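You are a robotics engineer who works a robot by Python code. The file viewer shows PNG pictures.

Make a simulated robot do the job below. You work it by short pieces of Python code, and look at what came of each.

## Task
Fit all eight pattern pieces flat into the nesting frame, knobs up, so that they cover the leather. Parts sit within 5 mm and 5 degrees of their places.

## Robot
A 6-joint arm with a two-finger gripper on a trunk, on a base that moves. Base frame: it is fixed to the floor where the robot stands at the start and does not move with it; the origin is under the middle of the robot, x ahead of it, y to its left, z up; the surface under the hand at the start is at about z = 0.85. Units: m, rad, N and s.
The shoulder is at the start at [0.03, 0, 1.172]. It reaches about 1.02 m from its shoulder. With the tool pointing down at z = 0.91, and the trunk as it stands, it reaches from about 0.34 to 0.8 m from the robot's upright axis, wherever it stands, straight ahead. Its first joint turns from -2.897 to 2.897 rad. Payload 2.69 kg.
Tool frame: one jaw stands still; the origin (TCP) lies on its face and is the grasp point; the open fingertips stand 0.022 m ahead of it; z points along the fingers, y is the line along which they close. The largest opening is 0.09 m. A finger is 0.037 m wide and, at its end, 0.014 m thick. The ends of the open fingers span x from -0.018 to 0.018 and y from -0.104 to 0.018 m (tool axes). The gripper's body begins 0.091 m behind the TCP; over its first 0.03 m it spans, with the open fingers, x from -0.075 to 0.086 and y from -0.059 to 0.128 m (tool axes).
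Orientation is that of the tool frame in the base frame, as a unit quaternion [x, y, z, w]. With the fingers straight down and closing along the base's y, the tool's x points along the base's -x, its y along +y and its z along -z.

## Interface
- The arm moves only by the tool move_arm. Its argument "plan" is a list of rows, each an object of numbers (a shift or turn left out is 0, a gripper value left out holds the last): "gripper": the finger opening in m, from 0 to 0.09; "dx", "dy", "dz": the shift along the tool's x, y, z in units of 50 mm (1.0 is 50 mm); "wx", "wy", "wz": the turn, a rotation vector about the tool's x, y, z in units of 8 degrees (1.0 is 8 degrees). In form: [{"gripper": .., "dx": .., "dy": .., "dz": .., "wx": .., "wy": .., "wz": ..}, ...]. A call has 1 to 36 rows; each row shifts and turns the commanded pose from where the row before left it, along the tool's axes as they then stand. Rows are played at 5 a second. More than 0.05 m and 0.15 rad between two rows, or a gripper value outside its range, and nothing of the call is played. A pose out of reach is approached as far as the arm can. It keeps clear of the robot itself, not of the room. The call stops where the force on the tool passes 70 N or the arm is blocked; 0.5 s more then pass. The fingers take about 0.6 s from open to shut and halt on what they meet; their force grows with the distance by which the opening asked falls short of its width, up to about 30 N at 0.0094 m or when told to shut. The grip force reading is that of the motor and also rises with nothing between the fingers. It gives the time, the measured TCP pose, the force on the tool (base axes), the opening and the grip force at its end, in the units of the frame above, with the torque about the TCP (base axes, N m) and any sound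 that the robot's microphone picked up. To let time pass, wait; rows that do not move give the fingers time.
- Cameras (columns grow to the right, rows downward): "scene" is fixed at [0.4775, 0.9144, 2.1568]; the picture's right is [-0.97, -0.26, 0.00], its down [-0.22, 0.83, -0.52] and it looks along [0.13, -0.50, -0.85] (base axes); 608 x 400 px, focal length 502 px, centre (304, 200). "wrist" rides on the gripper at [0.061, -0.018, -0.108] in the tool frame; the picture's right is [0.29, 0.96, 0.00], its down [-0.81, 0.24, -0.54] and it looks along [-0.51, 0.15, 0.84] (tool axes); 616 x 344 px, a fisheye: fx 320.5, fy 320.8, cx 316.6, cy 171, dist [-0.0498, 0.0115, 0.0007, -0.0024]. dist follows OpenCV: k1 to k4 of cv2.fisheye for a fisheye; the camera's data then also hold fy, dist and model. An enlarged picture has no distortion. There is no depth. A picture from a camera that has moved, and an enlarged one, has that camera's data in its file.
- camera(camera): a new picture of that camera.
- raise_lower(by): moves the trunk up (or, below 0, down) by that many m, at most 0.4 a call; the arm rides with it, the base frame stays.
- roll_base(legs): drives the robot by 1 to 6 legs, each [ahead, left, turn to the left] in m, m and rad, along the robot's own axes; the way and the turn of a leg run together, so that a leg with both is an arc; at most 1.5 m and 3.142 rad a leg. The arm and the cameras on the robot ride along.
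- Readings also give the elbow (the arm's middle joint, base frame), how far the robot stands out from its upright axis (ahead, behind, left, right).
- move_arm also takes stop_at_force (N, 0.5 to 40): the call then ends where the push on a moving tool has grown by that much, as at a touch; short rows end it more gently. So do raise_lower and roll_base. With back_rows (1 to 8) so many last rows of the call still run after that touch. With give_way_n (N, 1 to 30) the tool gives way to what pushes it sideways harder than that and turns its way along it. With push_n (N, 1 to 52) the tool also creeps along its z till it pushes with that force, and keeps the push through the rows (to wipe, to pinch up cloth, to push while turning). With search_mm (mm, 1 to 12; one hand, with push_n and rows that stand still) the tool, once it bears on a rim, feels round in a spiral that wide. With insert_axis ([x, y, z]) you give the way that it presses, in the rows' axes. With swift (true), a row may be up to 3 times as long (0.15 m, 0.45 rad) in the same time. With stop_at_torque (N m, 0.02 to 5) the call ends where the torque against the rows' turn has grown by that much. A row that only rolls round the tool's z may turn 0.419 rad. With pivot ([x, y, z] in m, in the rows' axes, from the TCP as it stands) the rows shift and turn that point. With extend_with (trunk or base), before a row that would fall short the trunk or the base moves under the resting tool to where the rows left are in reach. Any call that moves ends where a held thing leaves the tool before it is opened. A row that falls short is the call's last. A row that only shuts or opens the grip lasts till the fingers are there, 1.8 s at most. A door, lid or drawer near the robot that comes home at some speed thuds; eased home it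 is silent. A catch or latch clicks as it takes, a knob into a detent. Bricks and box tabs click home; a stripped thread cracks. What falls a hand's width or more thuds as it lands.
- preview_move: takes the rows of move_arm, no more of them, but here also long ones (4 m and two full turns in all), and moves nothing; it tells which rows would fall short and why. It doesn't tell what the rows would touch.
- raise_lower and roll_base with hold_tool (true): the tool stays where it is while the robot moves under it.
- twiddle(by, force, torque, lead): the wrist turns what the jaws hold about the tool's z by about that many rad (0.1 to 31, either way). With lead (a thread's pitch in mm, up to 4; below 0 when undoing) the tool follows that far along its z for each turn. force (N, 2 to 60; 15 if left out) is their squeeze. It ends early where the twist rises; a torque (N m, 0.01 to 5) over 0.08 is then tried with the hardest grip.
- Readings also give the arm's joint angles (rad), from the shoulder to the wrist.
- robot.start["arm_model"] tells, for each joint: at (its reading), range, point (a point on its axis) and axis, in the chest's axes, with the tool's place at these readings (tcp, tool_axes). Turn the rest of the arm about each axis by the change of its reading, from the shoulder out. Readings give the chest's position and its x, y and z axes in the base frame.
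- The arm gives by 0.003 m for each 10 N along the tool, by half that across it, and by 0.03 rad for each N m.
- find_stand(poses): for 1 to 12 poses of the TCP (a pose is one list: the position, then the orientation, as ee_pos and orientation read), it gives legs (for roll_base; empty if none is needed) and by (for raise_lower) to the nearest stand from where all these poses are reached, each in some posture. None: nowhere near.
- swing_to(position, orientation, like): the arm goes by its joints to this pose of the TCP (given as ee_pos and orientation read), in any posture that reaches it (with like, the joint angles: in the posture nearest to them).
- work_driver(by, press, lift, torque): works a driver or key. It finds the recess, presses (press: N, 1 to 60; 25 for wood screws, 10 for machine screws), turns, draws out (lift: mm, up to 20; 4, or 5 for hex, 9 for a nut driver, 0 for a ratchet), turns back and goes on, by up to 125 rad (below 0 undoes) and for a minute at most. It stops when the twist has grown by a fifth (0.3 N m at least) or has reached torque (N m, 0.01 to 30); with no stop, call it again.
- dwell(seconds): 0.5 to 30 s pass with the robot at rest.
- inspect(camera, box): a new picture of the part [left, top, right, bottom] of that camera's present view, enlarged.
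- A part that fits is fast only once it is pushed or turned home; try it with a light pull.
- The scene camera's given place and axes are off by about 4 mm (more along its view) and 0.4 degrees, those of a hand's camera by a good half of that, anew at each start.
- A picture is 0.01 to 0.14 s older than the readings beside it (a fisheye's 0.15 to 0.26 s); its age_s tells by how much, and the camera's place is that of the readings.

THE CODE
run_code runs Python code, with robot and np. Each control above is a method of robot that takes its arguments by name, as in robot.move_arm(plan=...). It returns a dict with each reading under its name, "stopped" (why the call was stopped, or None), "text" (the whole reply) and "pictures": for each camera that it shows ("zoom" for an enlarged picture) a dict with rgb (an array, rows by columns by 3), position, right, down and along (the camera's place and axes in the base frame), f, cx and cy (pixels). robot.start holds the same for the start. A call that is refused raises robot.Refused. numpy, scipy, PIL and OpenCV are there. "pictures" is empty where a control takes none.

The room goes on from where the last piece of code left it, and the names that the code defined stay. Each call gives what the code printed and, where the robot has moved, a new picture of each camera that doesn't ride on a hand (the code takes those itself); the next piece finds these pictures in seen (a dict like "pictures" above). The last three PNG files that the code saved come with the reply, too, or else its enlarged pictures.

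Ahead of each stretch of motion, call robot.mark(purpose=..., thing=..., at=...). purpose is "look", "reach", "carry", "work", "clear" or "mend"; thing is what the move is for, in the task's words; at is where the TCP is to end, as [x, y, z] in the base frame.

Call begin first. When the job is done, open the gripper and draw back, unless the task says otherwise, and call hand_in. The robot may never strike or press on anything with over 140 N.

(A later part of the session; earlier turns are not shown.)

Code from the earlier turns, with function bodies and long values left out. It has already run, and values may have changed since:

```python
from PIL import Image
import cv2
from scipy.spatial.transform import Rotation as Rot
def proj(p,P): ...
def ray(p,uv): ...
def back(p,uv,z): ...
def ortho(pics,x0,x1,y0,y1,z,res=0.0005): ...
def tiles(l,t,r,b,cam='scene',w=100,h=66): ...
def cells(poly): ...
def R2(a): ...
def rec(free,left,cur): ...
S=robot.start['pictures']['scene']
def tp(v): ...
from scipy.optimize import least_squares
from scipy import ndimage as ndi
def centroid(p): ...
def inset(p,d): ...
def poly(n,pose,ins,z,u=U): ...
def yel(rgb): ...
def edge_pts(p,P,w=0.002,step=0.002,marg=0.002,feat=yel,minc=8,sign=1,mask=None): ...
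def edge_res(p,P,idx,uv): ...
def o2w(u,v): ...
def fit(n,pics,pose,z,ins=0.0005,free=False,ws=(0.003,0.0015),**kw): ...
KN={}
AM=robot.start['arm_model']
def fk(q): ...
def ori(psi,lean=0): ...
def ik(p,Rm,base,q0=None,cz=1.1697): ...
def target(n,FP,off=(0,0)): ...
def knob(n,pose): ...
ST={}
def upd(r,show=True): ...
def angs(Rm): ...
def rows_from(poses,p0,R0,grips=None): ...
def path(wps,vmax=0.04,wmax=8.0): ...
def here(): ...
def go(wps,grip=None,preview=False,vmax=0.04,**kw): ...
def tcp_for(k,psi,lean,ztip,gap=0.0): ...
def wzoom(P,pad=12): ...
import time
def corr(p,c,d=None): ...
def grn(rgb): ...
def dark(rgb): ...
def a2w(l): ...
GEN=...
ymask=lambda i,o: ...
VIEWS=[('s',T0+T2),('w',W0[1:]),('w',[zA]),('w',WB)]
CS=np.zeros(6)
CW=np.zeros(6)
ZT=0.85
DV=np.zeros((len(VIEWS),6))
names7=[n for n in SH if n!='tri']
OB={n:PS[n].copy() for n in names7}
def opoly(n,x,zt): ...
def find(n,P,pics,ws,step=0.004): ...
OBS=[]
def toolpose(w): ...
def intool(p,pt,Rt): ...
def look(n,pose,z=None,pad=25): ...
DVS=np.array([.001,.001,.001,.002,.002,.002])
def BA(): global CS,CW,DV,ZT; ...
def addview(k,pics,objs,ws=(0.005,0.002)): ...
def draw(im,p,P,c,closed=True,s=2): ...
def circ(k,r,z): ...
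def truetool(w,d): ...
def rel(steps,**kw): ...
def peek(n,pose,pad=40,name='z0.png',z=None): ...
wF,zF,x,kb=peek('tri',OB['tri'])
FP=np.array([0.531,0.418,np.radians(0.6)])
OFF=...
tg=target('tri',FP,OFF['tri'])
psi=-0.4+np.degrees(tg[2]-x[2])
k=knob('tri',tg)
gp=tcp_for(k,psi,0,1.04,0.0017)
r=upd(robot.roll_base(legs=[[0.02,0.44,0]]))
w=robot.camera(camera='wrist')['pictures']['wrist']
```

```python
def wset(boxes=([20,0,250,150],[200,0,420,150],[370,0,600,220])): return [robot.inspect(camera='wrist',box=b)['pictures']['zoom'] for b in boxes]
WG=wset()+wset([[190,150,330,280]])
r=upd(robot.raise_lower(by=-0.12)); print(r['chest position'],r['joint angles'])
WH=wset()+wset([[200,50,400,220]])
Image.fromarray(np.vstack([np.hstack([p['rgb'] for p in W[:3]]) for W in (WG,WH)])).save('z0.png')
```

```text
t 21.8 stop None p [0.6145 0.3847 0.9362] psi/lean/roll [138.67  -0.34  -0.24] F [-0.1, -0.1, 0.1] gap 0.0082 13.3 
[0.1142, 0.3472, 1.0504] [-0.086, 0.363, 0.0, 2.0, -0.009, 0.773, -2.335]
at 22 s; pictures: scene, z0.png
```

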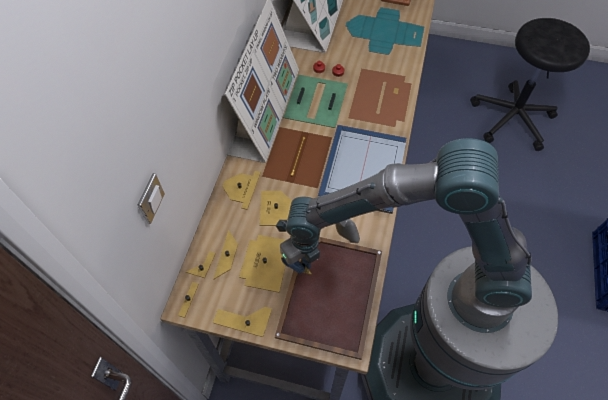

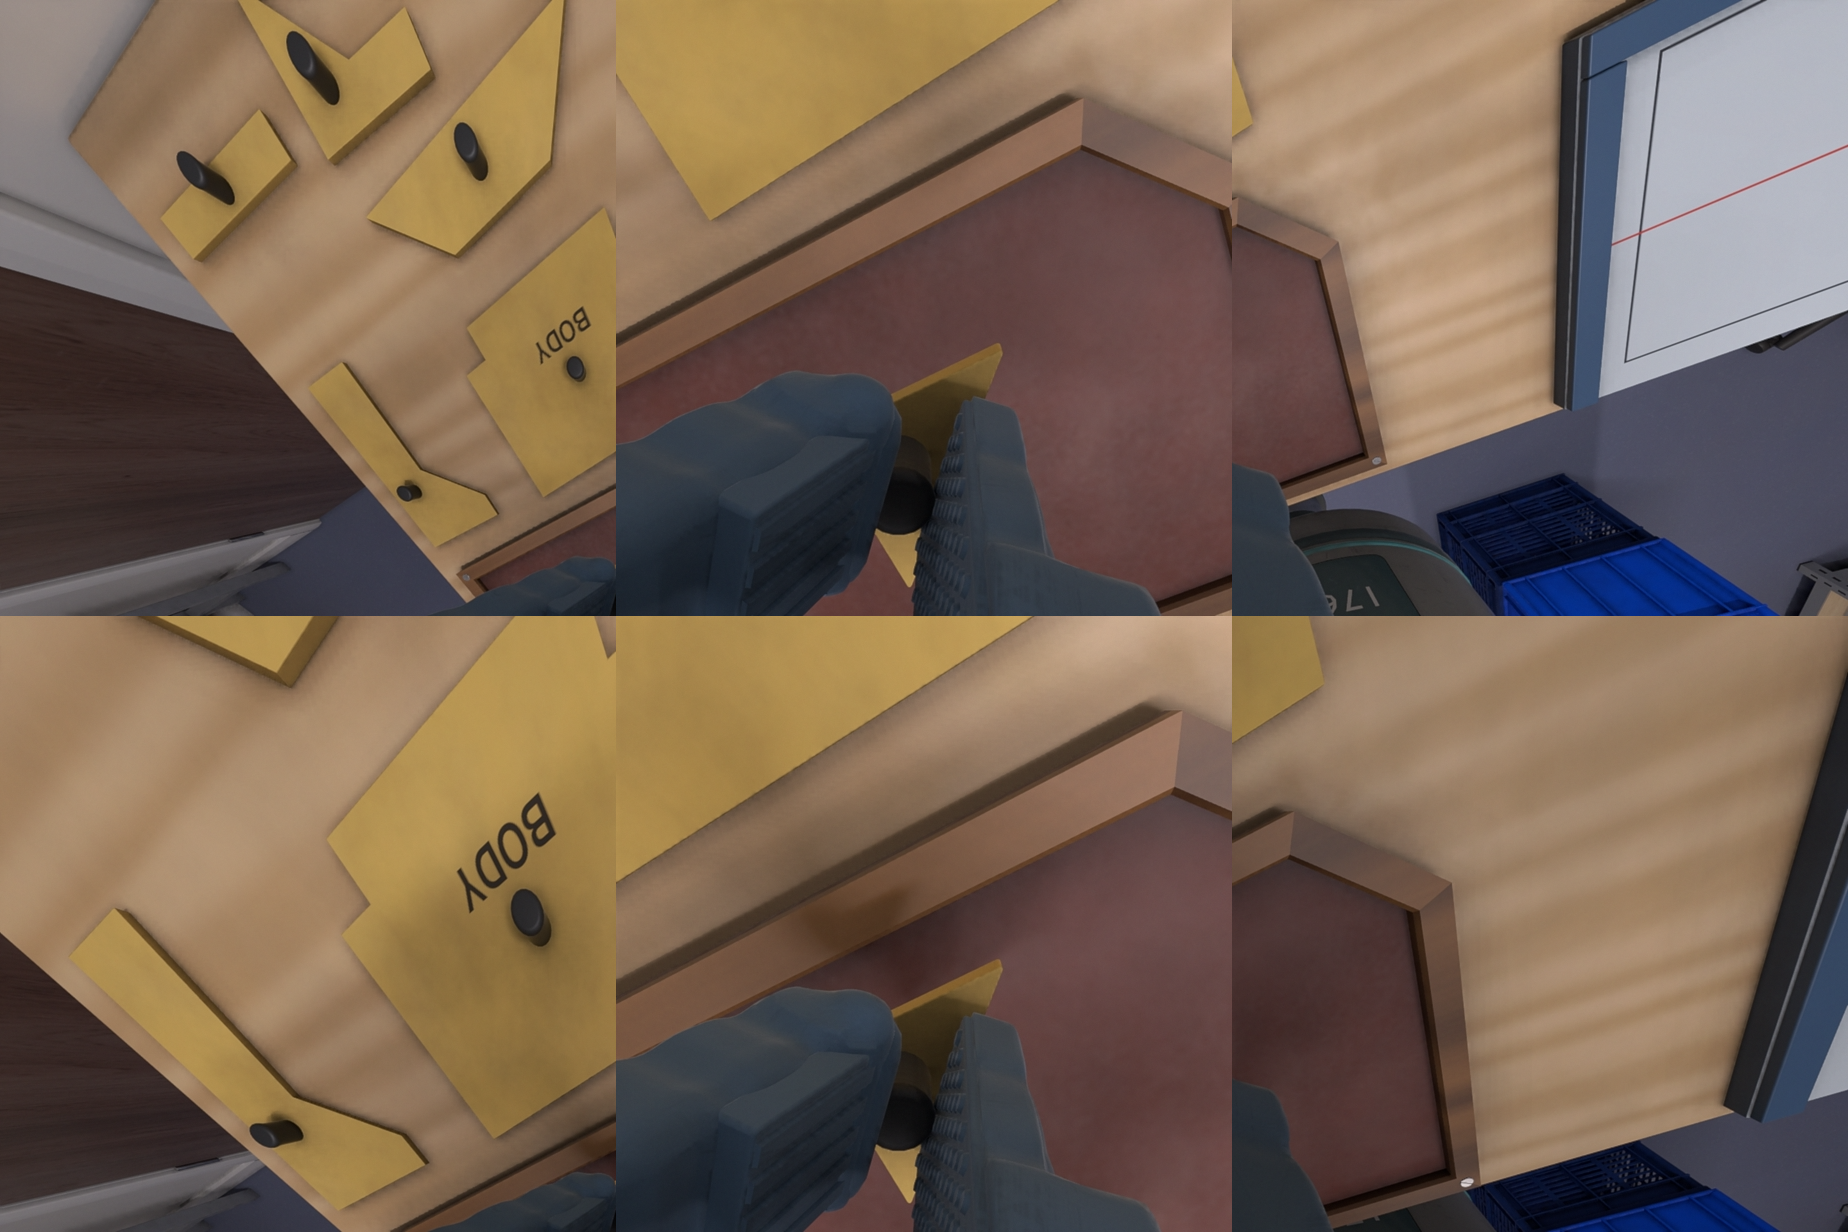

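```python
def lum(rgb): return 100*np.log(rgb[...,1].astype(np.float32)*0.5+rgb[...,0]*0.5+8)
def yr(rgb): r=rgb.astype(np.float32); return 100*np.log((r[...,1]+6)/(r[...,2]+6))
isy=lambda i:i[1]>i[2]*1.5 and i[1]>i[0]*0.72
ymask=lambda i,o:isy(i) and o[2]<o[0]*0.95
def piece_edges(p,P,w,step=0.003,marg=0.003):
    e=np.roll(P,-1,0)-P; nn=np.c_[e[:,1],-e[:,0]]; nn/=np.linalg.norm(nn,axis=1)[:,None]
    vis=4*((p['position']-P)[:,:2]*nn).sum(1)/(p['position'][2]-P[:,2])>0.25
    a=[o for o in edge_pts(p,P,w=w,step=step,marg=marg,feat=lum,mask=ymask,minc=12) if vis[o[0]]]
    b=[o for o in edge_pts(p,P,w=w,step=step,marg=marg,feat=yel,mask=lambda i,o:ymask(i,o) and (o[1]/(o[2]+1)<0.9*i[1]/(i[2]+1) or o[1]<0.6*i[1]),minc=6) if not vis[o[0]]]
    return a+b
def gl(rgb): return rgb[...,1].astype(np.float32)*0.5+rgb[...,2]*0.5
rimmask=lambda i,o:o[0]>o[2]*1.15 and o[1]<o[2]*1.55 and i[0]>i[2]*1.6 and i[1]>i[2]*1.15 and i[1]<0.75*i[0]
def rim_edges(p,P,w,step=0.004,marg=0.004): return edge_pts(p,P,w=w,step=step,marg=marg,feat=gl,sign=-1,mask=rimmask,minc=6)
def opoly(n,x,zt):
    if n in GEN: v=x.reshape(-1,2); return np.c_[v,np.full(len(v),zt+GEN[n][1])]
    if n=='frame': return poly(n,x[:3],-x[3],zt+x[4])
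    return poly(n,x,0.0004,zt+0.004)
def any_edges(n,p,P,w,step):
    if n in GEN: return edge_pts(p,P,w=w,step=step,marg=0.004,feat=GEN[n][2],mask=GEN[n][3])
    return rim_edges(p,P,w,step) if n=='frame' else piece_edges(p,P,w,step)
def find(n,P,pics,ws,step=0.004):
    P=P.copy()
    for w in ws:
        obs=[]
        for j,p in enumerate(pics):
            e=any_edges(n,p,P,w,step)
            if len(e)>3: obs.append((j,np.array([a[0] for a in e]),np.array([a[1] for a in e])))
        if not obs: return []
        c=P.mean(0)
        def T(y): Q=P.copy(); Q[:,:2]=(P-c)[:,:2]@R2(y[2]/100).T*(1+y[3]/100)+c[:2]+y[:2]/1000; return Q
        s=least_squares(lambda y:np.r_[np.concatenate([edge_res(pics[j],T(y),i,uv) for j,i,uv in obs])*1000,y*[.01,.01,.3,.3]],np.zeros(4),loss='soft_l1',f_scale=0.3)
        P=T(s.x)
    return obs
OB['frame']=np.r_[0.5305,0.4185,np.radians(0.5),0.0022,0.012]
VIEWS+= [('w',WG),('w',WH[:3])]; DV=np.vstack([DV,np.zeros((2,6))])
OBS=[o for o in OBS if o[2] in GEN]
for vi,(k,pics) in enumerate(VIEWS):
    cp=[corr(p,CS) if k=='s' else corr(p,CW,DV[vi]) for p in pics]
    for n in (['tri'] if vi in(4,5) else names7+['frame'] if vi in (0,1,6,7) else []):
        for j,i,uv in find(n,opoly(n,OB[n],ZT),cp,(0.005,0.0025,0.0015) if vi>5 else (0.002,0.0015)): OBS.append((vi,j,n,i,uv))
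print([(o[0],o[2],len(o[3])) for o in OBS if o[0]>0 or o[2]=='frame'])
t0=time.time();BA();print(time.time()-t0,OB['frame']*1000)
```

```text
[(1, 'brown', 177), (1, 'sq', 14), (1, 'teal', 86), (2, 'brown', 121), (2, 'sq', 14), (2, 'teal', 117), (3, 'brown', 85), (3, 'brown', 17), (3, 'teal', 107), (3, 'teal', 19), (5, 'brown', 85), (5, 'teal', 70), (5, 'teal', 7), (0, 'frame', 36), (0, 'frame', 85), (0, 'frame', 47), (0, 'frame', 61), (0, 'frame', 16), (0, 'frame', 28), (1, 'strip', 30), (1, 'hook', 36), (1, 'trap', 41), (1, 'L', 66), (1, 'body', 94), (1, 'flap', 39), (1, 'frame', 164), (4, 'tri', 26), (5, 'tri', 13), (5, 'tri', 7), (5, 'tri', 24), (6, 'strip', 52), (6, 'hook', 53), (6, 'trap', 79), (6, 'L', 92), (6, 'body', 79), (6, 'body', 45), (6, 'body', 7), (6, 'frame', 44), (6, 'frame', 68), (6, 'frame', 70), (6, 'frame', 29), (7, 'trap', 9), (7, 'L', 95), (7, 'body', 75), (7, 'body', 25), (7, 'body', 10), (7, 'frame', 8), (7, 'frame', 26), (7, 'frame', 75)]
CS [-1.1022  0.1513 -2.7631 -3.2112  0.9622  1.8661] 
CW [ 1.4258  1.4507  2.7296 -2.6198 -2.0599  2.4512] +- [0.4766 1.2638 1.8933 0.9373 1.1902 1.5719] tool [-2.1636  2.1416  1.5233] 
ZT 0.8507493313155444 0.0021665834411866963 
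DV [[-0.      0.      0.     -0.     -0.     -0.    ]
 [-0.3558 -0.2363 -0.2985  0.2175  1.434  -1.9359]
 [-0.6042  2.2605  1.5671 -0.9771 -1.9827  0.4655]
 [ 0.009  -0.6816 -0.0832  1.7637  0.3195 -1.4363]
 [ 0.     -0.     -0.      0.     -0.     -0.    ]
 [ 1.0645 -1.1863 -0.3032  2.7719  0.5252 -0.0202]
 [ 0.4249 -1.0923 -0.5948  1.159  -0.1615  0.9437]
 [-0.5934  0.8894 -0.3488  2.5291 -1.1834  1.1087]]
[(0, 0.056), (1, 0.089), (2, 0.027), (3, 0.032), (4, 0.342), (5, 0.057), (6, 0.091), (7, 0.066)]
20.79235315322876 [532.547  419.9221   9.674    2.4494  11.9592]
at 22 s; pictures: none, as the robot has not moved
```

```python
FP=OB['frame'][:3].copy()
def blu(rgb): return rgb[...,2].astype(np.float32)
lmask=lambda i,o:i[2]>0.85*i[1] and i[0]>1.25*i[1] and o[0]>o[2]*1.5
E=[]
for vi in (0,1,6,7):
    for p in VIEWS[vi][1]:
        p=corr(p,CS) if vi==0 else corr(p,CW,DV[vi])
        e=edge_pts(p,poly('frame',FP,-0.0008,ZT+0.004),w=0.003,step=0.004,marg=0.01,feat=blu,mask=lmask,minc=6)
        for i in range(5):
            uv=np.array([a[1] for a in e if a[0]==i])
            if len(uv)>5:
                P=poly('frame',FP,0,ZT); r_=edge_res(p,P,np.full(len(uv),i),uv)*1000
                ee=P[(i+1)%5]-P[i]; nn=np.array([ee[1],-ee[0]])/np.linalg.norm(ee); t=((P[i]-p['position'])[:2]@nn)/(p['position'][2]-ZT-0.004)
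                E.append((vi,i,t,np.median(r_),np.std(r_),len(uv)))
for e in sorted(E,key=lambda e:e[2]): print(np.round(e,3))
p=corr(WH[0],CW,DV[7]); im=cv2.resize(p['rgb'],None,fx=2,fy=2,interpolation=cv2.INTER_CUBIC)
for n in ('L','trap'):
  for z in (0,0.004): draw(im,p,poly(n,OB[n],0.0004,ZT+z),(255,0,0))
Image.fromarray(im).save('z0.png')
p=corr(WH[3],CW,DV[7]); pt,Rt=truetool(WH[3],DV[7]); print(pt,angs(Rt))
kb=pt+Rt@[-0.002,-0.0065,0.028]; th=np.radians(270.5); ps=np.r_[kb[:2]-R2(th-np.pi/2)@KN['tri'],th]
im=np.clip(cv2.resize(p['rgb'],None,fx=2,fy=2,interpolation=cv2.INTER_CUBIC)*1.5,0,255).astype(np.uint8)
draw(im,p,poly('tri',ps,0.0004,kb[2]),(255,0,0));draw(im,p,circ(kb,.006,kb[2]),(0,255,0));draw(im,p,circ(kb,.006,kb[2]+.017),(0,255,0))
Image.fromarray(im).save('z1.png')
Image.fromarray(robot.inspect(camera='scene',box=[275,245,335,285])['pictures']['zoom']['rgb']).save('z2.png')
```

```text
[ 7.     3.    -0.189 -1.021  0.176 12.   ]
[ 6.     3.    -0.119 -0.23   0.219 45.   ]
[ 6.     2.     0.     0.945  0.013 10.   ]
[ 6.     2.     0.     0.769  0.034 10.   ]
[ 7.     2.     0.009  1.034  0.012 10.   ]
[ 0.     0.     0.039  1.29   0.054 11.   ]
[ 0.     0.     0.039  1.271  0.046 40.   ]
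[ 0.     0.     0.039  1.246  0.042 10.   ]
[ 1.     0.     0.05  -0.281  0.198 62.   ]
[ 0.     3.     0.115  1.04   0.081 12.   ]
[ 0.     3.     0.115  0.972  0.096 13.   ]
[ 0.     3.     0.115  1.286  0.165 47.   ]
[ 0.     3.     0.115  0.986  0.077 15.   ]
[ 0.     3.     0.115  1.383  0.061 13.   ]
[ 6.     1.     0.249  1.741  0.064 36.   ]
[ 0.     2.     0.405  2.72   0.023 10.   ]
[ 0.     2.     0.405  2.696  0.019 10.   ]
[ 7.     1.     0.413  2.512  0.051 36.   ]
[ 0.     1.     0.488  3.08   0.046 36.   ]
[ 1.     3.     0.515  2.921  0.483 44.   ]
[ 6.     4.     0.66   4.692  0.015 10.   ]
[6.    0.    0.767 4.091 0.026 9.   ]
[ 6.     0.     0.767  4.275  0.057 15.   ]
[ 6.     0.     0.767  4.296  0.04  15.   ]
[ 7.     0.     1.247  6.218  0.083 16.   ]
[ 1.     4.     1.802 10.134  0.053 19.   ]
[0.6147 0.3855 0.9368] [138.7481  -0.3364  -0.0065]
at 22 s; pictures: z0.png, z1.png, z2.png
```

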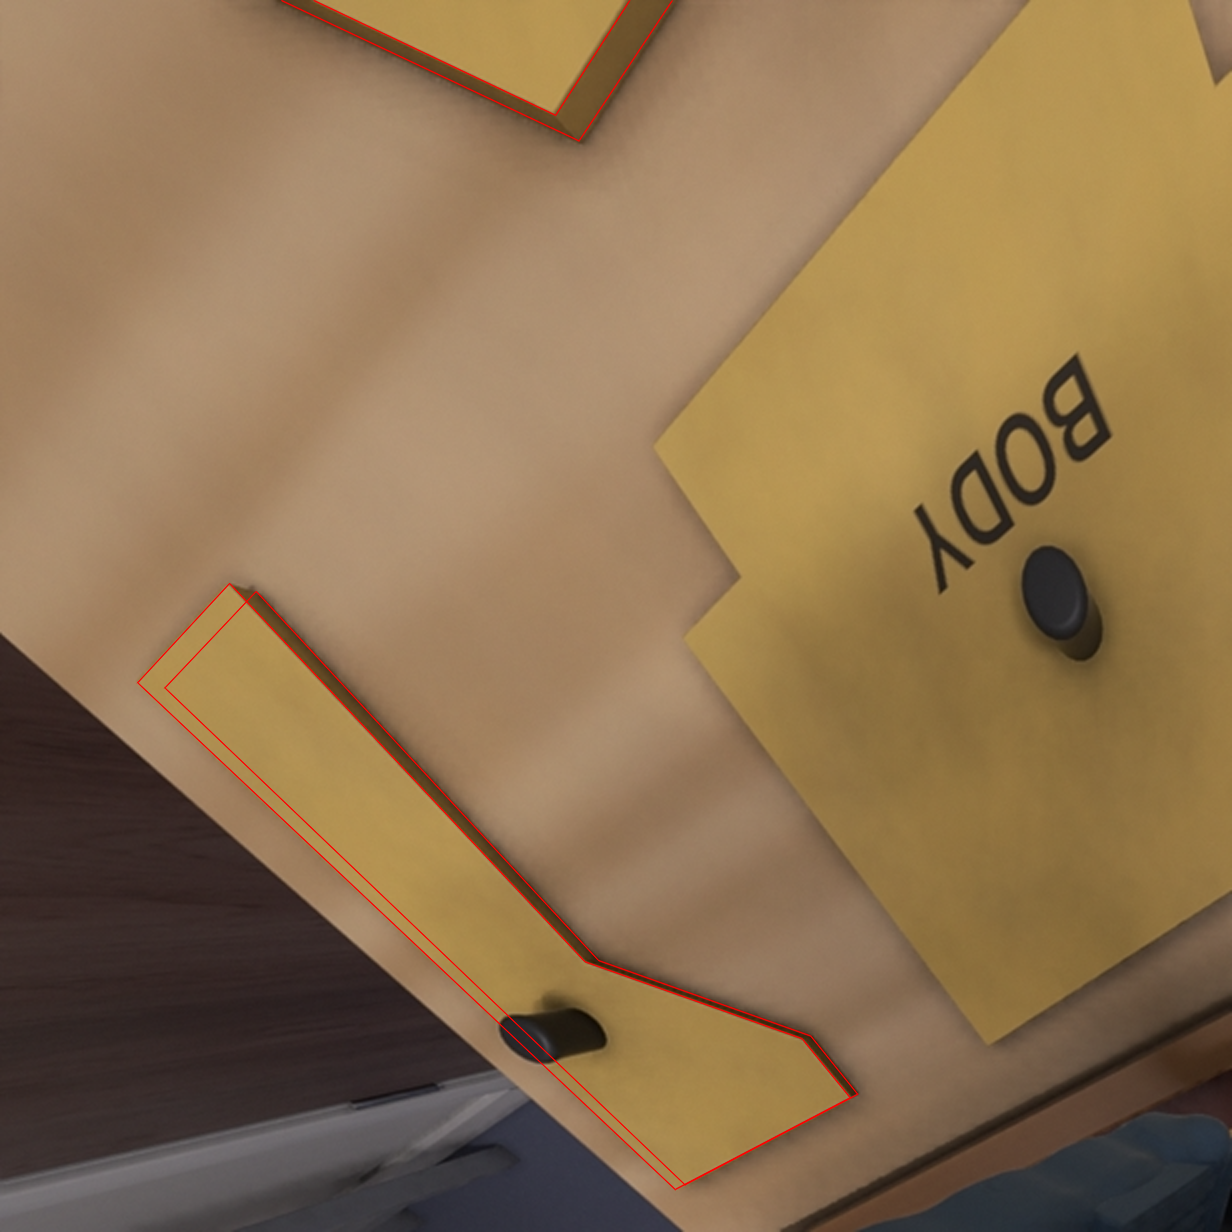

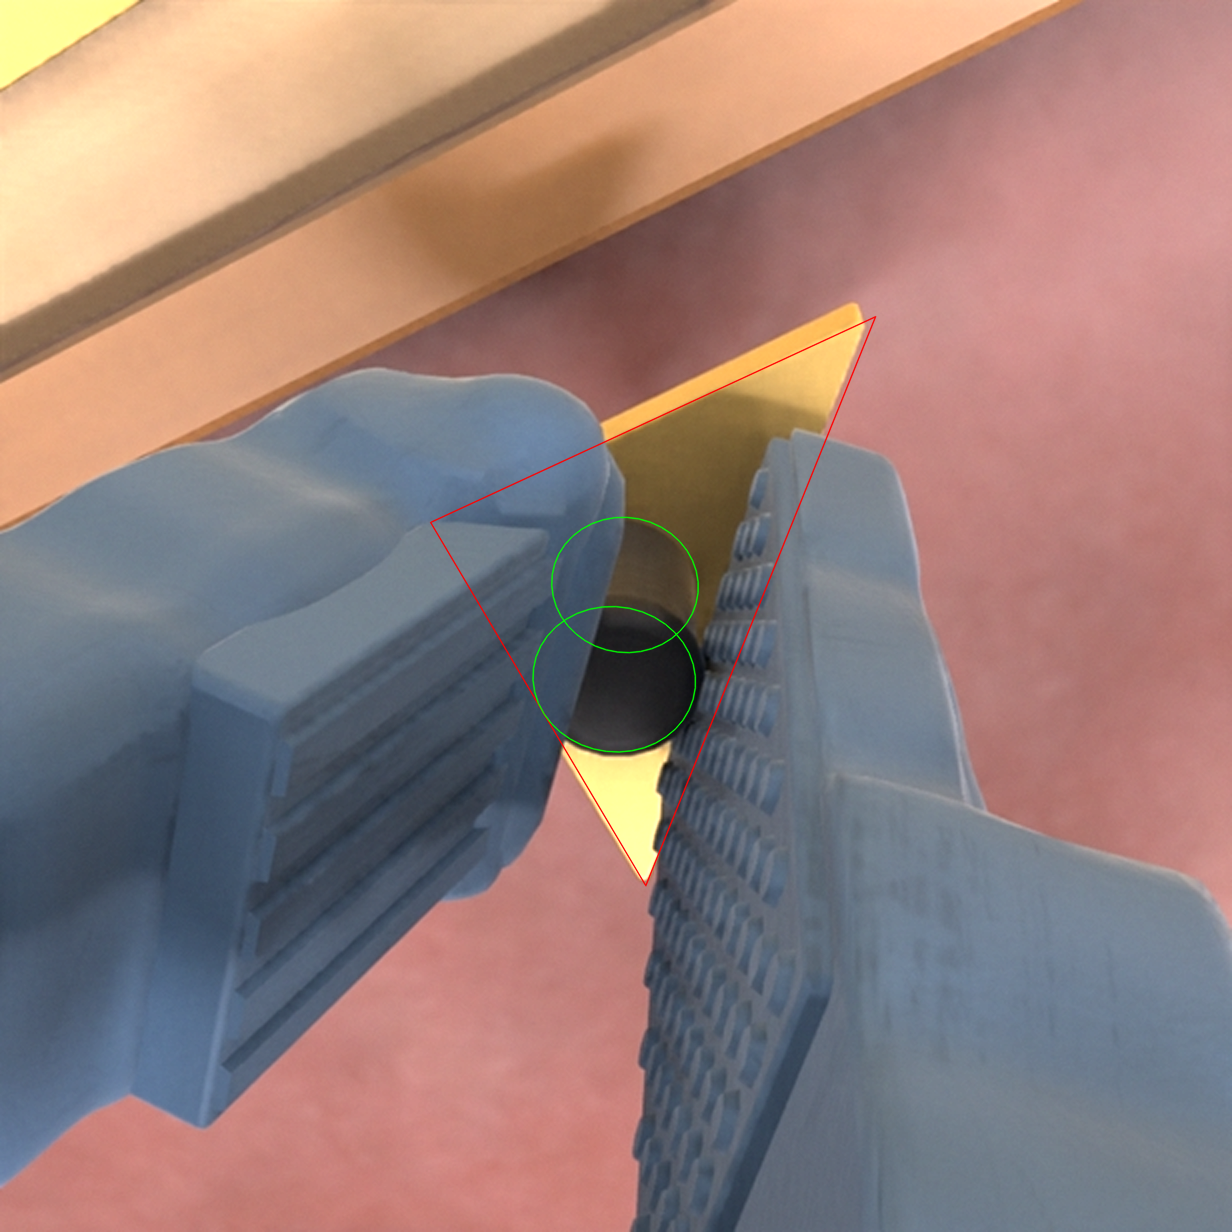

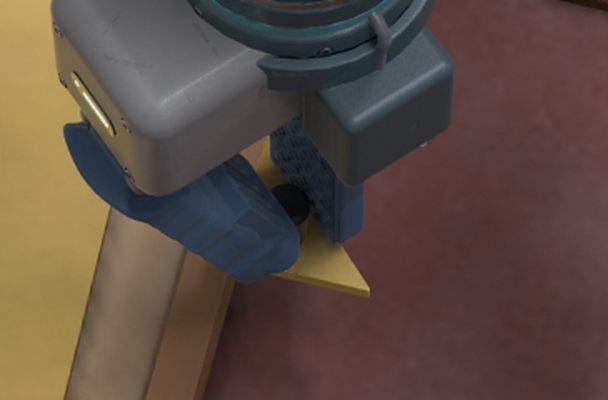

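```python
ZL=ZT+0.004; ZP=ZL+0.004
OFF={'flap':(0.75,0.65),'tri':(-0.1,0.9),'body':(-0.9,0.9),'hook':(0.9,-0.9),'card':(0.4,-0.1),'trap':(-0.2,-0.9),'L':(-0.1,0),'strip':(-0.8,-0.5)}
def chro(rgb): r=rgb.astype(np.float32)+5; return 100*np.log(r[...,1]**2/(r[...,0]*r[...,2]))
cmask=lambda i,o:chro(i)>28 and chro(o)<22 and i[1]>0.66*i[0] and not(o[2]>o[0]*0.98)
def poly6(n,x):
    """x: x,y,th,ztop,rx,ry -> top and bottom polygons"""
    P=poly(n,np.array([0,0,x[2]]),0.0004,0); Rm=Rot.from_rotvec([x[4],x[5],0]).as_matrix(); c=np.array([x[0],x[1],x[3]])
    return P@Rm.T+c,(P-[0,0,.004])@Rm.T+c
def sil_edges(p,T,B,w,step=0.002,marg=0.003):
    e=np.roll(T,-1,0)-T; nn=np.c_[e[:,1],-e[:,0]]; vis=((p['position']-T)[:,:2]*nn).sum(1)>0
    a=[(o[0],o[1],0) for o in edge_pts(p,T,w=w,step=step,marg=marg,feat=chro,mask=cmask,minc=15) if not vis[o[0]]]
    return a+[(o[0],o[1],1) for o in edge_pts(p,B,w=w,step=step,marg=marg,feat=chro,mask=cmask,minc=15) if vis[o[0]]]
def line_res(p,T,B,idx,uv,lv):
    A=np.where(lv[:,None]==1,B[idx],T[idx]); e=T[(idx+1)%len(T)]-T[idx]; nn=np.cross(ray(p,uv),e); nn/=np.linalg.norm(nn,axis=1)[:,None]
    return ((A-p['position'])*nn).sum(1)*1000
def rob(e,s=0.25,k=0.6): return np.sign(e)*np.sqrt(np.log1p((e/s)**2))*s/k
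def fit6(n,pics,x0,sd=(.003,.003,.03,.0005,.01,.01),ws=(0.004,0.002,0.0012)):
    x=np.array(x0,float)
    for w in ws:
        T,B=poly6(n,x); obs=[]
        for p in pics:
            e=sil_edges(p,T,B,w,step=0.0015 if n=='tri' else 0.003)
            if len(e)>2: obs.append((p,)+tuple(np.array([a[k] for a in e]) for k in range(3)))
        def f(y,raw=False):
            T,B=poly6(n,y); e=[line_res(p,T,B,i,uv,lv) for p,i,uv,lv in obs]
            return e if raw else np.r_[rob(np.concatenate(e),max(0.25,w*150)),(y-x0)/np.array(sd)]
        x=least_squares(f,x,x_scale=[1e-3,1e-3,1e-2,1e-3,1e-2,1e-2]).x
    print('  fit',n,[(len(e),round(float(np.median(abs(e))),2)) for e in f(x,True)])
    return x
REST={n:np.r_[OB[n],ZT+0.004] for n in names7}
def localize(pics,skip=()):
    d=np.zeros(6)
    objs=[('frame',opoly('frame',OB['frame'],ZT))]+[(n,poly(n,v[:3],0.0004,v[3])) for n,v in REST.items() if n not in skip and v[3]<ZT+0.005]
    for w in (0.004,0.0015):
        obs=[]
        for p in pics:
            for ft in (lum,yel,gl,chro): p.setdefault('_'+ft.__name__,ndi.gaussian_filter(ft(p['rgb']),0.8))
            c=corr(p,CW,d)
            for n,P in objs:
                e=any_edges(n,c,P,w,0.006)
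                if len(e)>3: obs.append((p,P,np.array([a[0] for a in e]),np.array([a[1] for a in e]),n))
        def f(y,raw=False):
            e=np.concatenate([np.zeros(0)]+[line_res(corr(p,CW,y),P,P,i,uv,0*i) for p,P,i,uv,n in obs])
            return e if raw else np.r_[rob(e,max(0.25,w*150)),y/DVS]
        s=least_squares(f,d,x_scale=1e-3); d=s.x
    cnt={}
    for o in obs: cnt[o[4]]=cnt.get(o[4],0)+len(o[2])
    print('  loc',(d*1000).round(2),'sd',(np.sqrt(np.diag(np.linalg.inv(s.jac.T@s.jac)))*1000).round(2),cnt,np.median(abs(f(d,True))).round(3))
    return d
def szoom(P,pad=8):
    uv=proj(corr(S,CS),P); return robot.inspect(camera='scene',box=[int(uv[:,0].min()-pad),int(uv[:,1].min()-pad),int(uv[:,0].max()+pad),min(400,int(uv[:,1].max()+pad))])['pictures']['zoom']
BOX=([20,0,250,170],[370,0,600,200],[400,120,616,344],[180,20,440,260])
HELD={}
def measure(n,show=True):
    W=wset(BOX); d=localize(W,skip=(n,)); pt,Rt=truetool(W[0],d); a=angs(Rt)
    kb=pt+Rt@HELD['kb']; th=np.radians(a[0])+HELD['dth']; x0=np.r_[kb[:2]-R2(th-np.pi/2)@KN[n],th,kb[2],0,0]
    sz=corr(szoom(poly6(n,x0)[0],12),CS); cp=[corr(p,CW,d) for p in W]
    x=fit6(n,cp+[sz],x0); tg=target(n,FP,OFF[n]); dk=(knob(n,tg)-knob(n,x[:3]))*1000; dy=(np.degrees(tg[2]-x[2])+180)%360-180
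    print('  tool',pt,a.round(2),'\n  need knob shift',dk.round(2),'yaw',round(dy,2),'height over seat',round((x[3]-ZP)*1000,2),'tilt',np.degrees(x[4:]).round(2))
    HELD.update(x=x,dk=dk,dy=dy,dz=(x[3]-ZP)*1000,pt=pt,Rt=Rt,cp=cp,sz=sz,kb2=Rt.T@(np.r_[knob(n,x[:3]),x[3]]-pt),dth2=x[2]-np.radians(a[0]))
    if show:
        ims=[]
        for p in (cp[3],sz):
            im=np.clip(p['rgb']*1.4,0,255).astype(np.uint8); im=cv2.resize(im,None,fx=1.5,fy=1.5,interpolation=cv2.INTER_CUBIC)
            draw(im,p,poly6(n,x)[0],(255,0,0),s=1.5); draw(im,p,opoly('frame',OB['frame'],ZT),(0,255,0),s=1.5)
            ims.append(np.pad(im,((0,924-im.shape[0]),(0,0),(0,0))))
        Image.fromarray(np.hstack(ims)).save('m.png')
HELD.update(kb=np.array([-0.002,-0.0067,0.028]),dth=np.radians(270.5-138.75))
tg=target('tri',FP,OFF['tri']); dk=(knob('tri',tg)-(pt+Rt@HELD['kb'])[:2])*1000; dz=(ZP+0.011-(pt+Rt@HELD['kb'])[2])*1000; print(dk,dz)
rel([(np.r_[dk*a,dz*b],0,None) for a,b in((.4,.25),(.4,.4),(.2,.27),(0,.08))])
measure('tri')
```

```text
[ 4.015  -2.8794] -39.04293952705795
t 23.0 stop None p [0.6185 0.3798 0.8991] psi/lean/roll [138.67  -0.34  -0.24] F [-1.0, -0.8, -0.7] gap 0.0082 13.3 
  loc [-1.85  1.27  0.64  0.33 -0.67  0.73] sd [0.1  0.14 0.11 1.03 0.81 0.65] {'L': 51, 'body': 61, 'frame': 91} 0.054
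  fit tri [(8, 0.12)]
  tool [0.6176 0.3813 0.8994] [138.73  -0.38  -0.03] 
  need knob shift [1.11 1.09] yaw -0.03 height over seat 12.67 tilt [0.03 0.02]
at 23 s; pictures: scene, m.png
```

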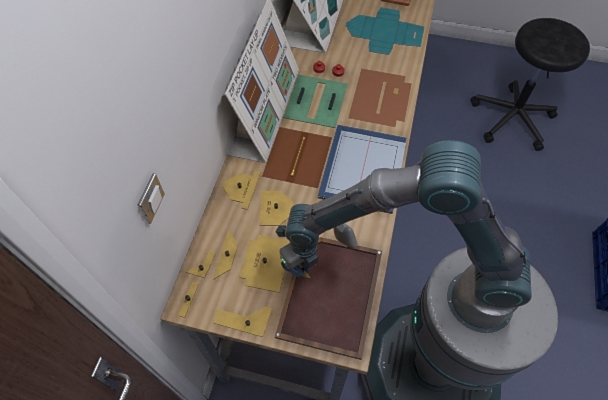

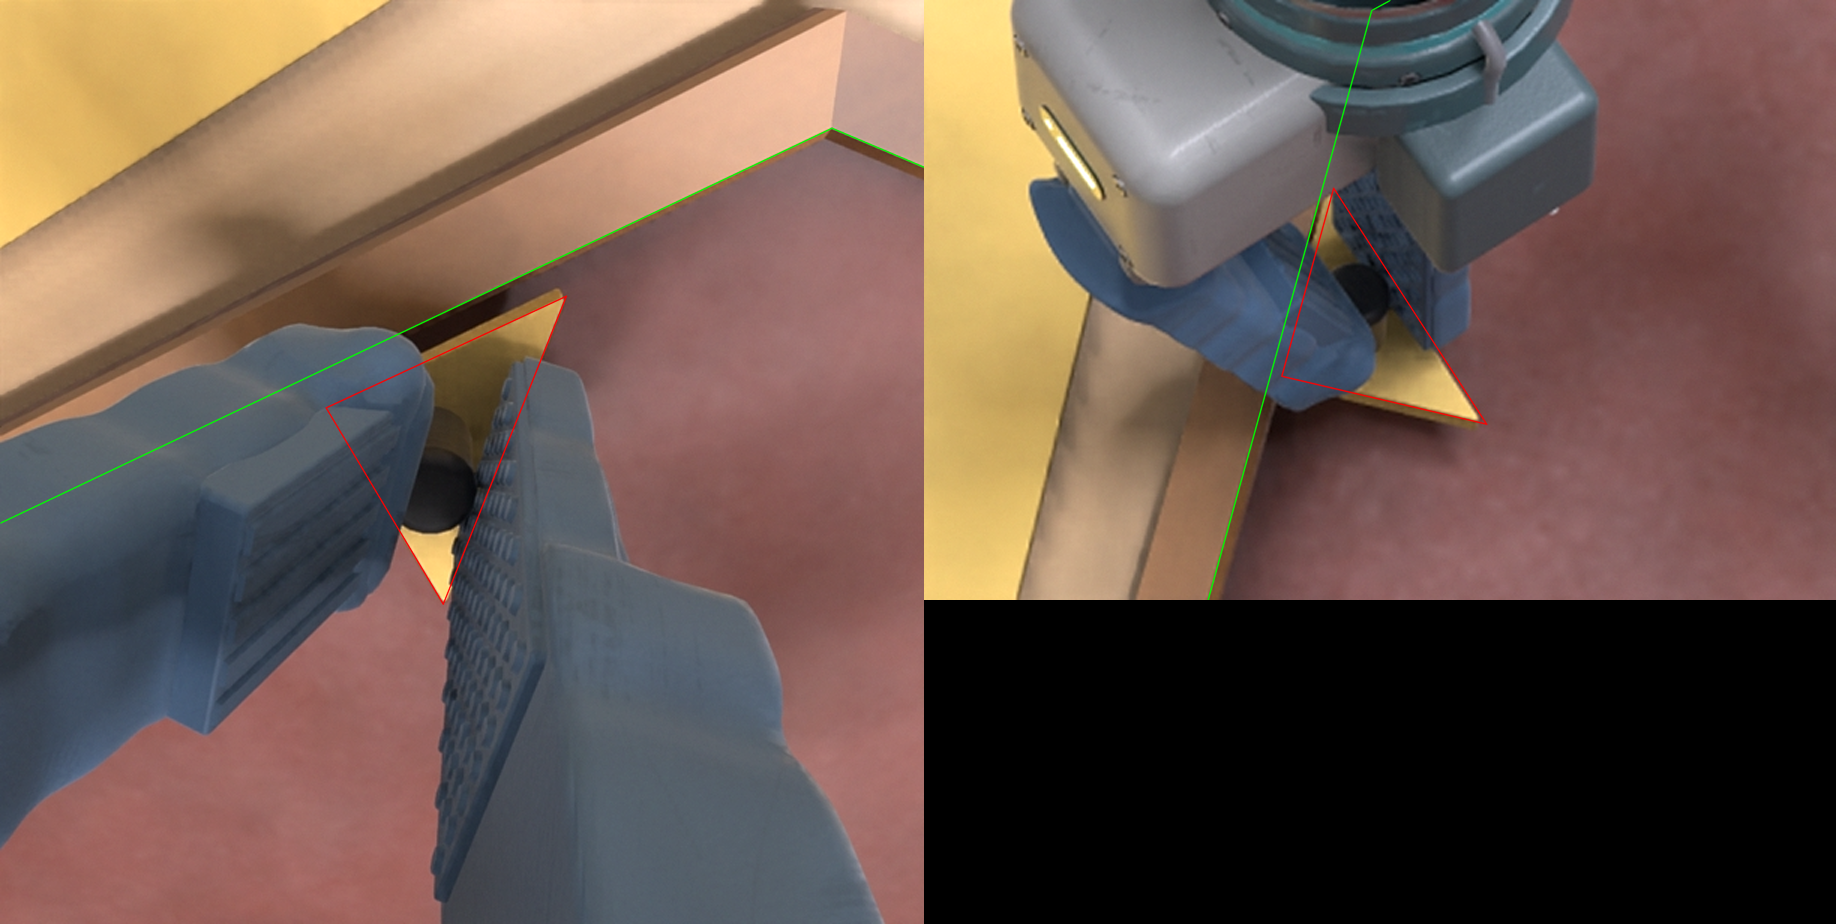

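```python
p=HELD['sz']; T,B=poly6('tri',HELD['x'])
for p,t,i in ((HELD['sz'],0.15,1),(HELD['cp'][3],0.25,2),(HELD['cp'][3],0.9,1)):
    a,b=T[i],T[(i+1)%3]; e=(b-a)/np.linalg.norm(b-a); nn=np.cross(e,[0,0,1])
    uv=proj(p,a+t*(b-a)+np.linspace(-.003,.003,13)[:,None]*nn).astype(int); c=p['rgb'][uv[:,1],uv[:,0]]
    print(c.T,chro(c).round())
```

```text
[[169 168 171 171 166  88  77  82  80  82  81  81  81]
 [143 141 145 144 141  63  52  57  57  57  56  57  56]
 [ 87  87  89  88  93  51  51  57  57  58  57  57  56]] [ 31.  29.  31.  30.  24. -12. -35. -34. -32. -35. -36. -33. -34.]
[[ 95 102 113 120 120 125 109 110 108  59  24  24  24]
 [ 75  82  91  95  96 100  82  82  81  40  14  13  14]
 [ 41  45  51  54  54  57  40  42  43  20  10  10  11]] [ 33.  35.  33.  30.  32.  31.  39.  34.  31.  24. -19. -29. -25.]
[[135 139 139 140 139 138 130  77  77  77  77  78  77]
 [107 112 111 112 110 110 105  55  55  55  55  56  55]
 [ 60  64  63  65  62  62  72  54  54  54  54  55  54]] [ 32.  32.  32.  30.  32.  32.  15. -30. -30. -30. -30. -29. -30.]
at 23 s; pictures: none, as the robot has not moved
```

```python
cmask=lambda i,o:chro(i)>12 and chro(o)<12 and i[1]>0.68*i[0] and i[1]>1.35*i[2] and not(o[2]>o[0]*0.9)
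measure('tri',show=False)
dk=HELD['dk']-[0.5,0]
rel([(np.r_[dk,-3],HELD['dy']*0,None),([0,0,-4],0,None),([0,0,-3],0,None),([0,0,-1.8],0,None)],stop_at_force=4)
measure('tri')
```

```text
loc [-1.85  1.27  0.64  0.34 -0.67  0.73] sd [0.1  0.14 0.11 1.03 0.81 0.65] {'L': 51, 'body': 61, 'frame': 90} 0.049
  fit tri [(10, 0.09), (9, 0.15), (26, 0.1), (32, 0.08)]
  tool [0.6176 0.3813 0.8994] [138.73  -0.38  -0.03] 
  need knob shift [0.55 0.78] yaw -0.37 height over seat 12.6 tilt [-0.03  0.03]
t 24.2 stop None p [0.6196 0.3825 0.888 ] psi/lean/roll [138.67  -0.34  -0.24] F [0.3, -0.1, 0.9] gap 0.0082 12.4 
  loc [ 0.34  0.22 -0.19  0.41 -2.39  0.67] sd [0.09 0.13 0.11 1.05 0.83 0.69] {'L': 43, 'body': 59, 'frame': 85} 0.049
  fit tri [(9, 0.1), (8, 0.16), (26, 0.04), (28, 0.12)]
  tool [0.6191 0.3827 0.8869] [138.74  -0.38  -0.05] 
  need knob shift [ 0.27 -0.08] yaw 0.03 height over seat 0.73 tilt [0.04 0.16]
at 24 s; pictures: scene, m.png
```

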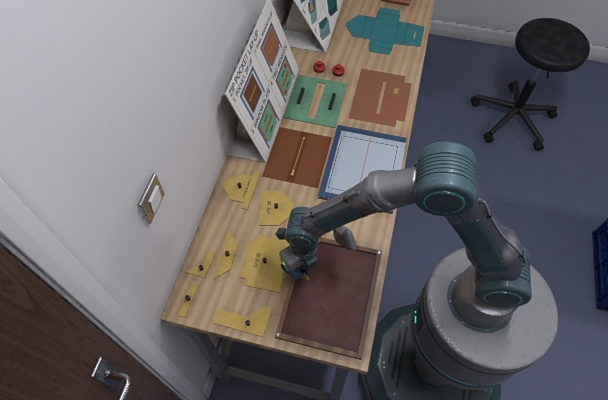

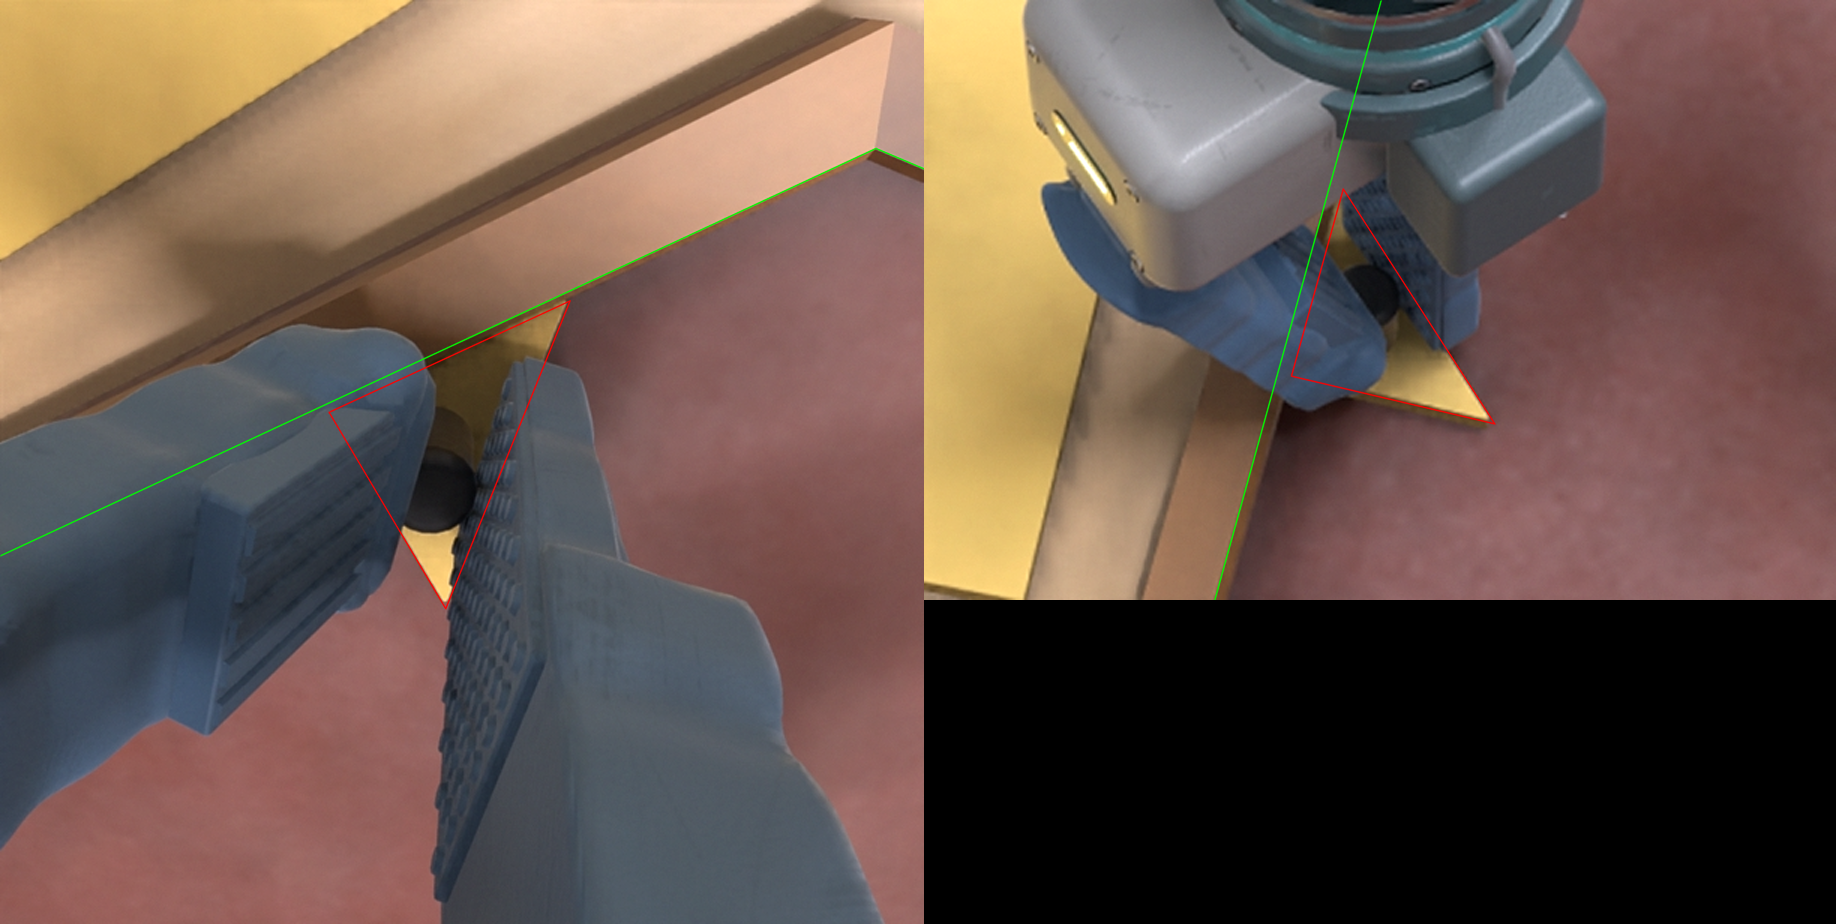

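```python
def fl(v): return [float(a) for a in v]
def release(n,name,down=0.0):
    ty=ST['R'][:,1]; p0=HELD['pt']
    end=p0+(ty*3+[0,0,24-down])/1000
    robot.mark(purpose='clear',thing=name,at=fl(end))
    st=([([0,0,-down],0,None)] if down else [])+[([0,0,0],0,0.022),(ty*2.5+[0,0,1],0,None),(ty*.5+[0,0,7],0,None),([0,0,16],0,None)]
    rel(st); ST['p']=(ST['p']+end)/2
def reach(n,name,psi,lean=0,h=0.0065,xo=0.0):
    k=knob(n,REST[n][:3]); g=tcp_for(k,psi,lean,ZT+0.004+h,0.0055)-ori(psi,lean)[:,0]*xo
    robot.mark(purpose='reach',thing=name,at=fl(g)); a=here()
    m=(a+np.r_[g,psi,lean])/2; m[2]=0.935
    go([m,np.r_[g+[0,0,0.026],psi,lean],np.r_[g+[0,0,0.016],psi,lean]],grip=0.027)
    return pre(n)
def pre(n):
    W=wset(BOX); d=localize(W); pt,Rt=truetool(W[0],d); ST['p'],ST['R']=pt,Rt
    cp=[corr(p,CW,d) for p in W]; x=fit6(n,cp,np.r_[REST[n],0,0],sd=(.003,.003,.03,.0001,.001,.001))
    kb=Rt.T@(np.r_[knob(n,x[:3]),x[3]]-pt); print('  tool',pt,angs(Rt).round(2),'piece moved',((x[:3]-REST[n][:3])*[1000,1000,57.3]).round(2),'knob base in tool',(kb*1000).round(1))
    Image.fromarray(np.clip(W[3]['rgb']*1.4,0,255).astype(np.uint8)).save('p.png'); HELD.update(x=x,kb=kb,pt=pt,Rt=Rt); return kb
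PLACED={}
def check(ns,name='c.png'):
    TT=[corr(p,CS) for p in tiles(272,232,388,362)]
    im=ortho(TT,0.41,0.66,0.255,0.585,ZP,res=0.00025); Image.fromarray(np.clip(im*1.3,0,255).astype(np.uint8)).save(name)
    for n in ns:
        tg=target(n,FP); x=PLACED.get(n,target(n,FP,OFF[n])).copy()
        for w in (0.0015,0.001):
            P=poly(n,x,0.0004,ZP); obs=[]
            for p in TT:
                e=edge_pts(p,P,w=w,step=0.002,marg=0.003,feat=lum,mask=lambda i,o:isy(i) and o[2]<o[0]*0.95,minc=12)
                if e: obs.append((p,np.array([a[0] for a in e]),np.array([a[1] for a in e])))
            if not obs: break
            x0=x.copy(); s=least_squares(lambda y:np.r_[rob(np.concatenate([edge_res(p,poly(n,y,0.0004,ZP),i,uv) for p,i,uv in obs])*1000),(y-x0)/[.003,.003,.03]],x,x_scale=[1e-3,1e-3,1e-2]); x=s.x
        if not obs: print(n,'hidden'); continue
        PLACED[n]=x; print(n,'off (u,v) mm',(R2(FP[2]-np.pi/2).T@(x-tg)[:2]*1000).round(2),'deg',np.degrees(x[2]-tg[2]).round(2),'pts',np.bincount(np.concatenate([o[1] for o in obs])))
release('tri','triangle pattern piece',down=0.8)
reach('flap','FLAP pattern piece',110)
check(['tri'])
```

```text
t 26.1 stop None p [0.6173 0.3805 0.9098] psi/lean/roll [138.78  -0.3   -0.13] F [0.5, 0.1, -0.1] gap 0.0222 0.0 
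t 29.2 stop None p [0.7432 0.1914 0.8979] psi/lean/roll [110.2   -0.19   0.13] F [0.5, -0.2, 0.2] gap 0.0272 0.0 
  loc [ 0.13 -0.88 -1.59 -0.38  1.88 -1.57] sd [0.12 0.14 0.15 1.4  1.28 0.85] {'trap': 4, 'card': 57, 'flap': 64, 'frame': 19, 'body': 34} 0.084
  fit flap [(28, 0.15), (24, 0.06), (15, 0.17), (59, 0.05)]
  tool [0.7426 0.1936 0.8959] [110.03  -0.19  -0.06] piece moved [0.1  0.02 0.06] knob base in tool [ -1.4 -10.9  41. ]
tri off (u,v) mm [0.03 1.42] deg 0.04 pts [68 85 68]
at 29 s; pictures: scene, p.png, c.png
```

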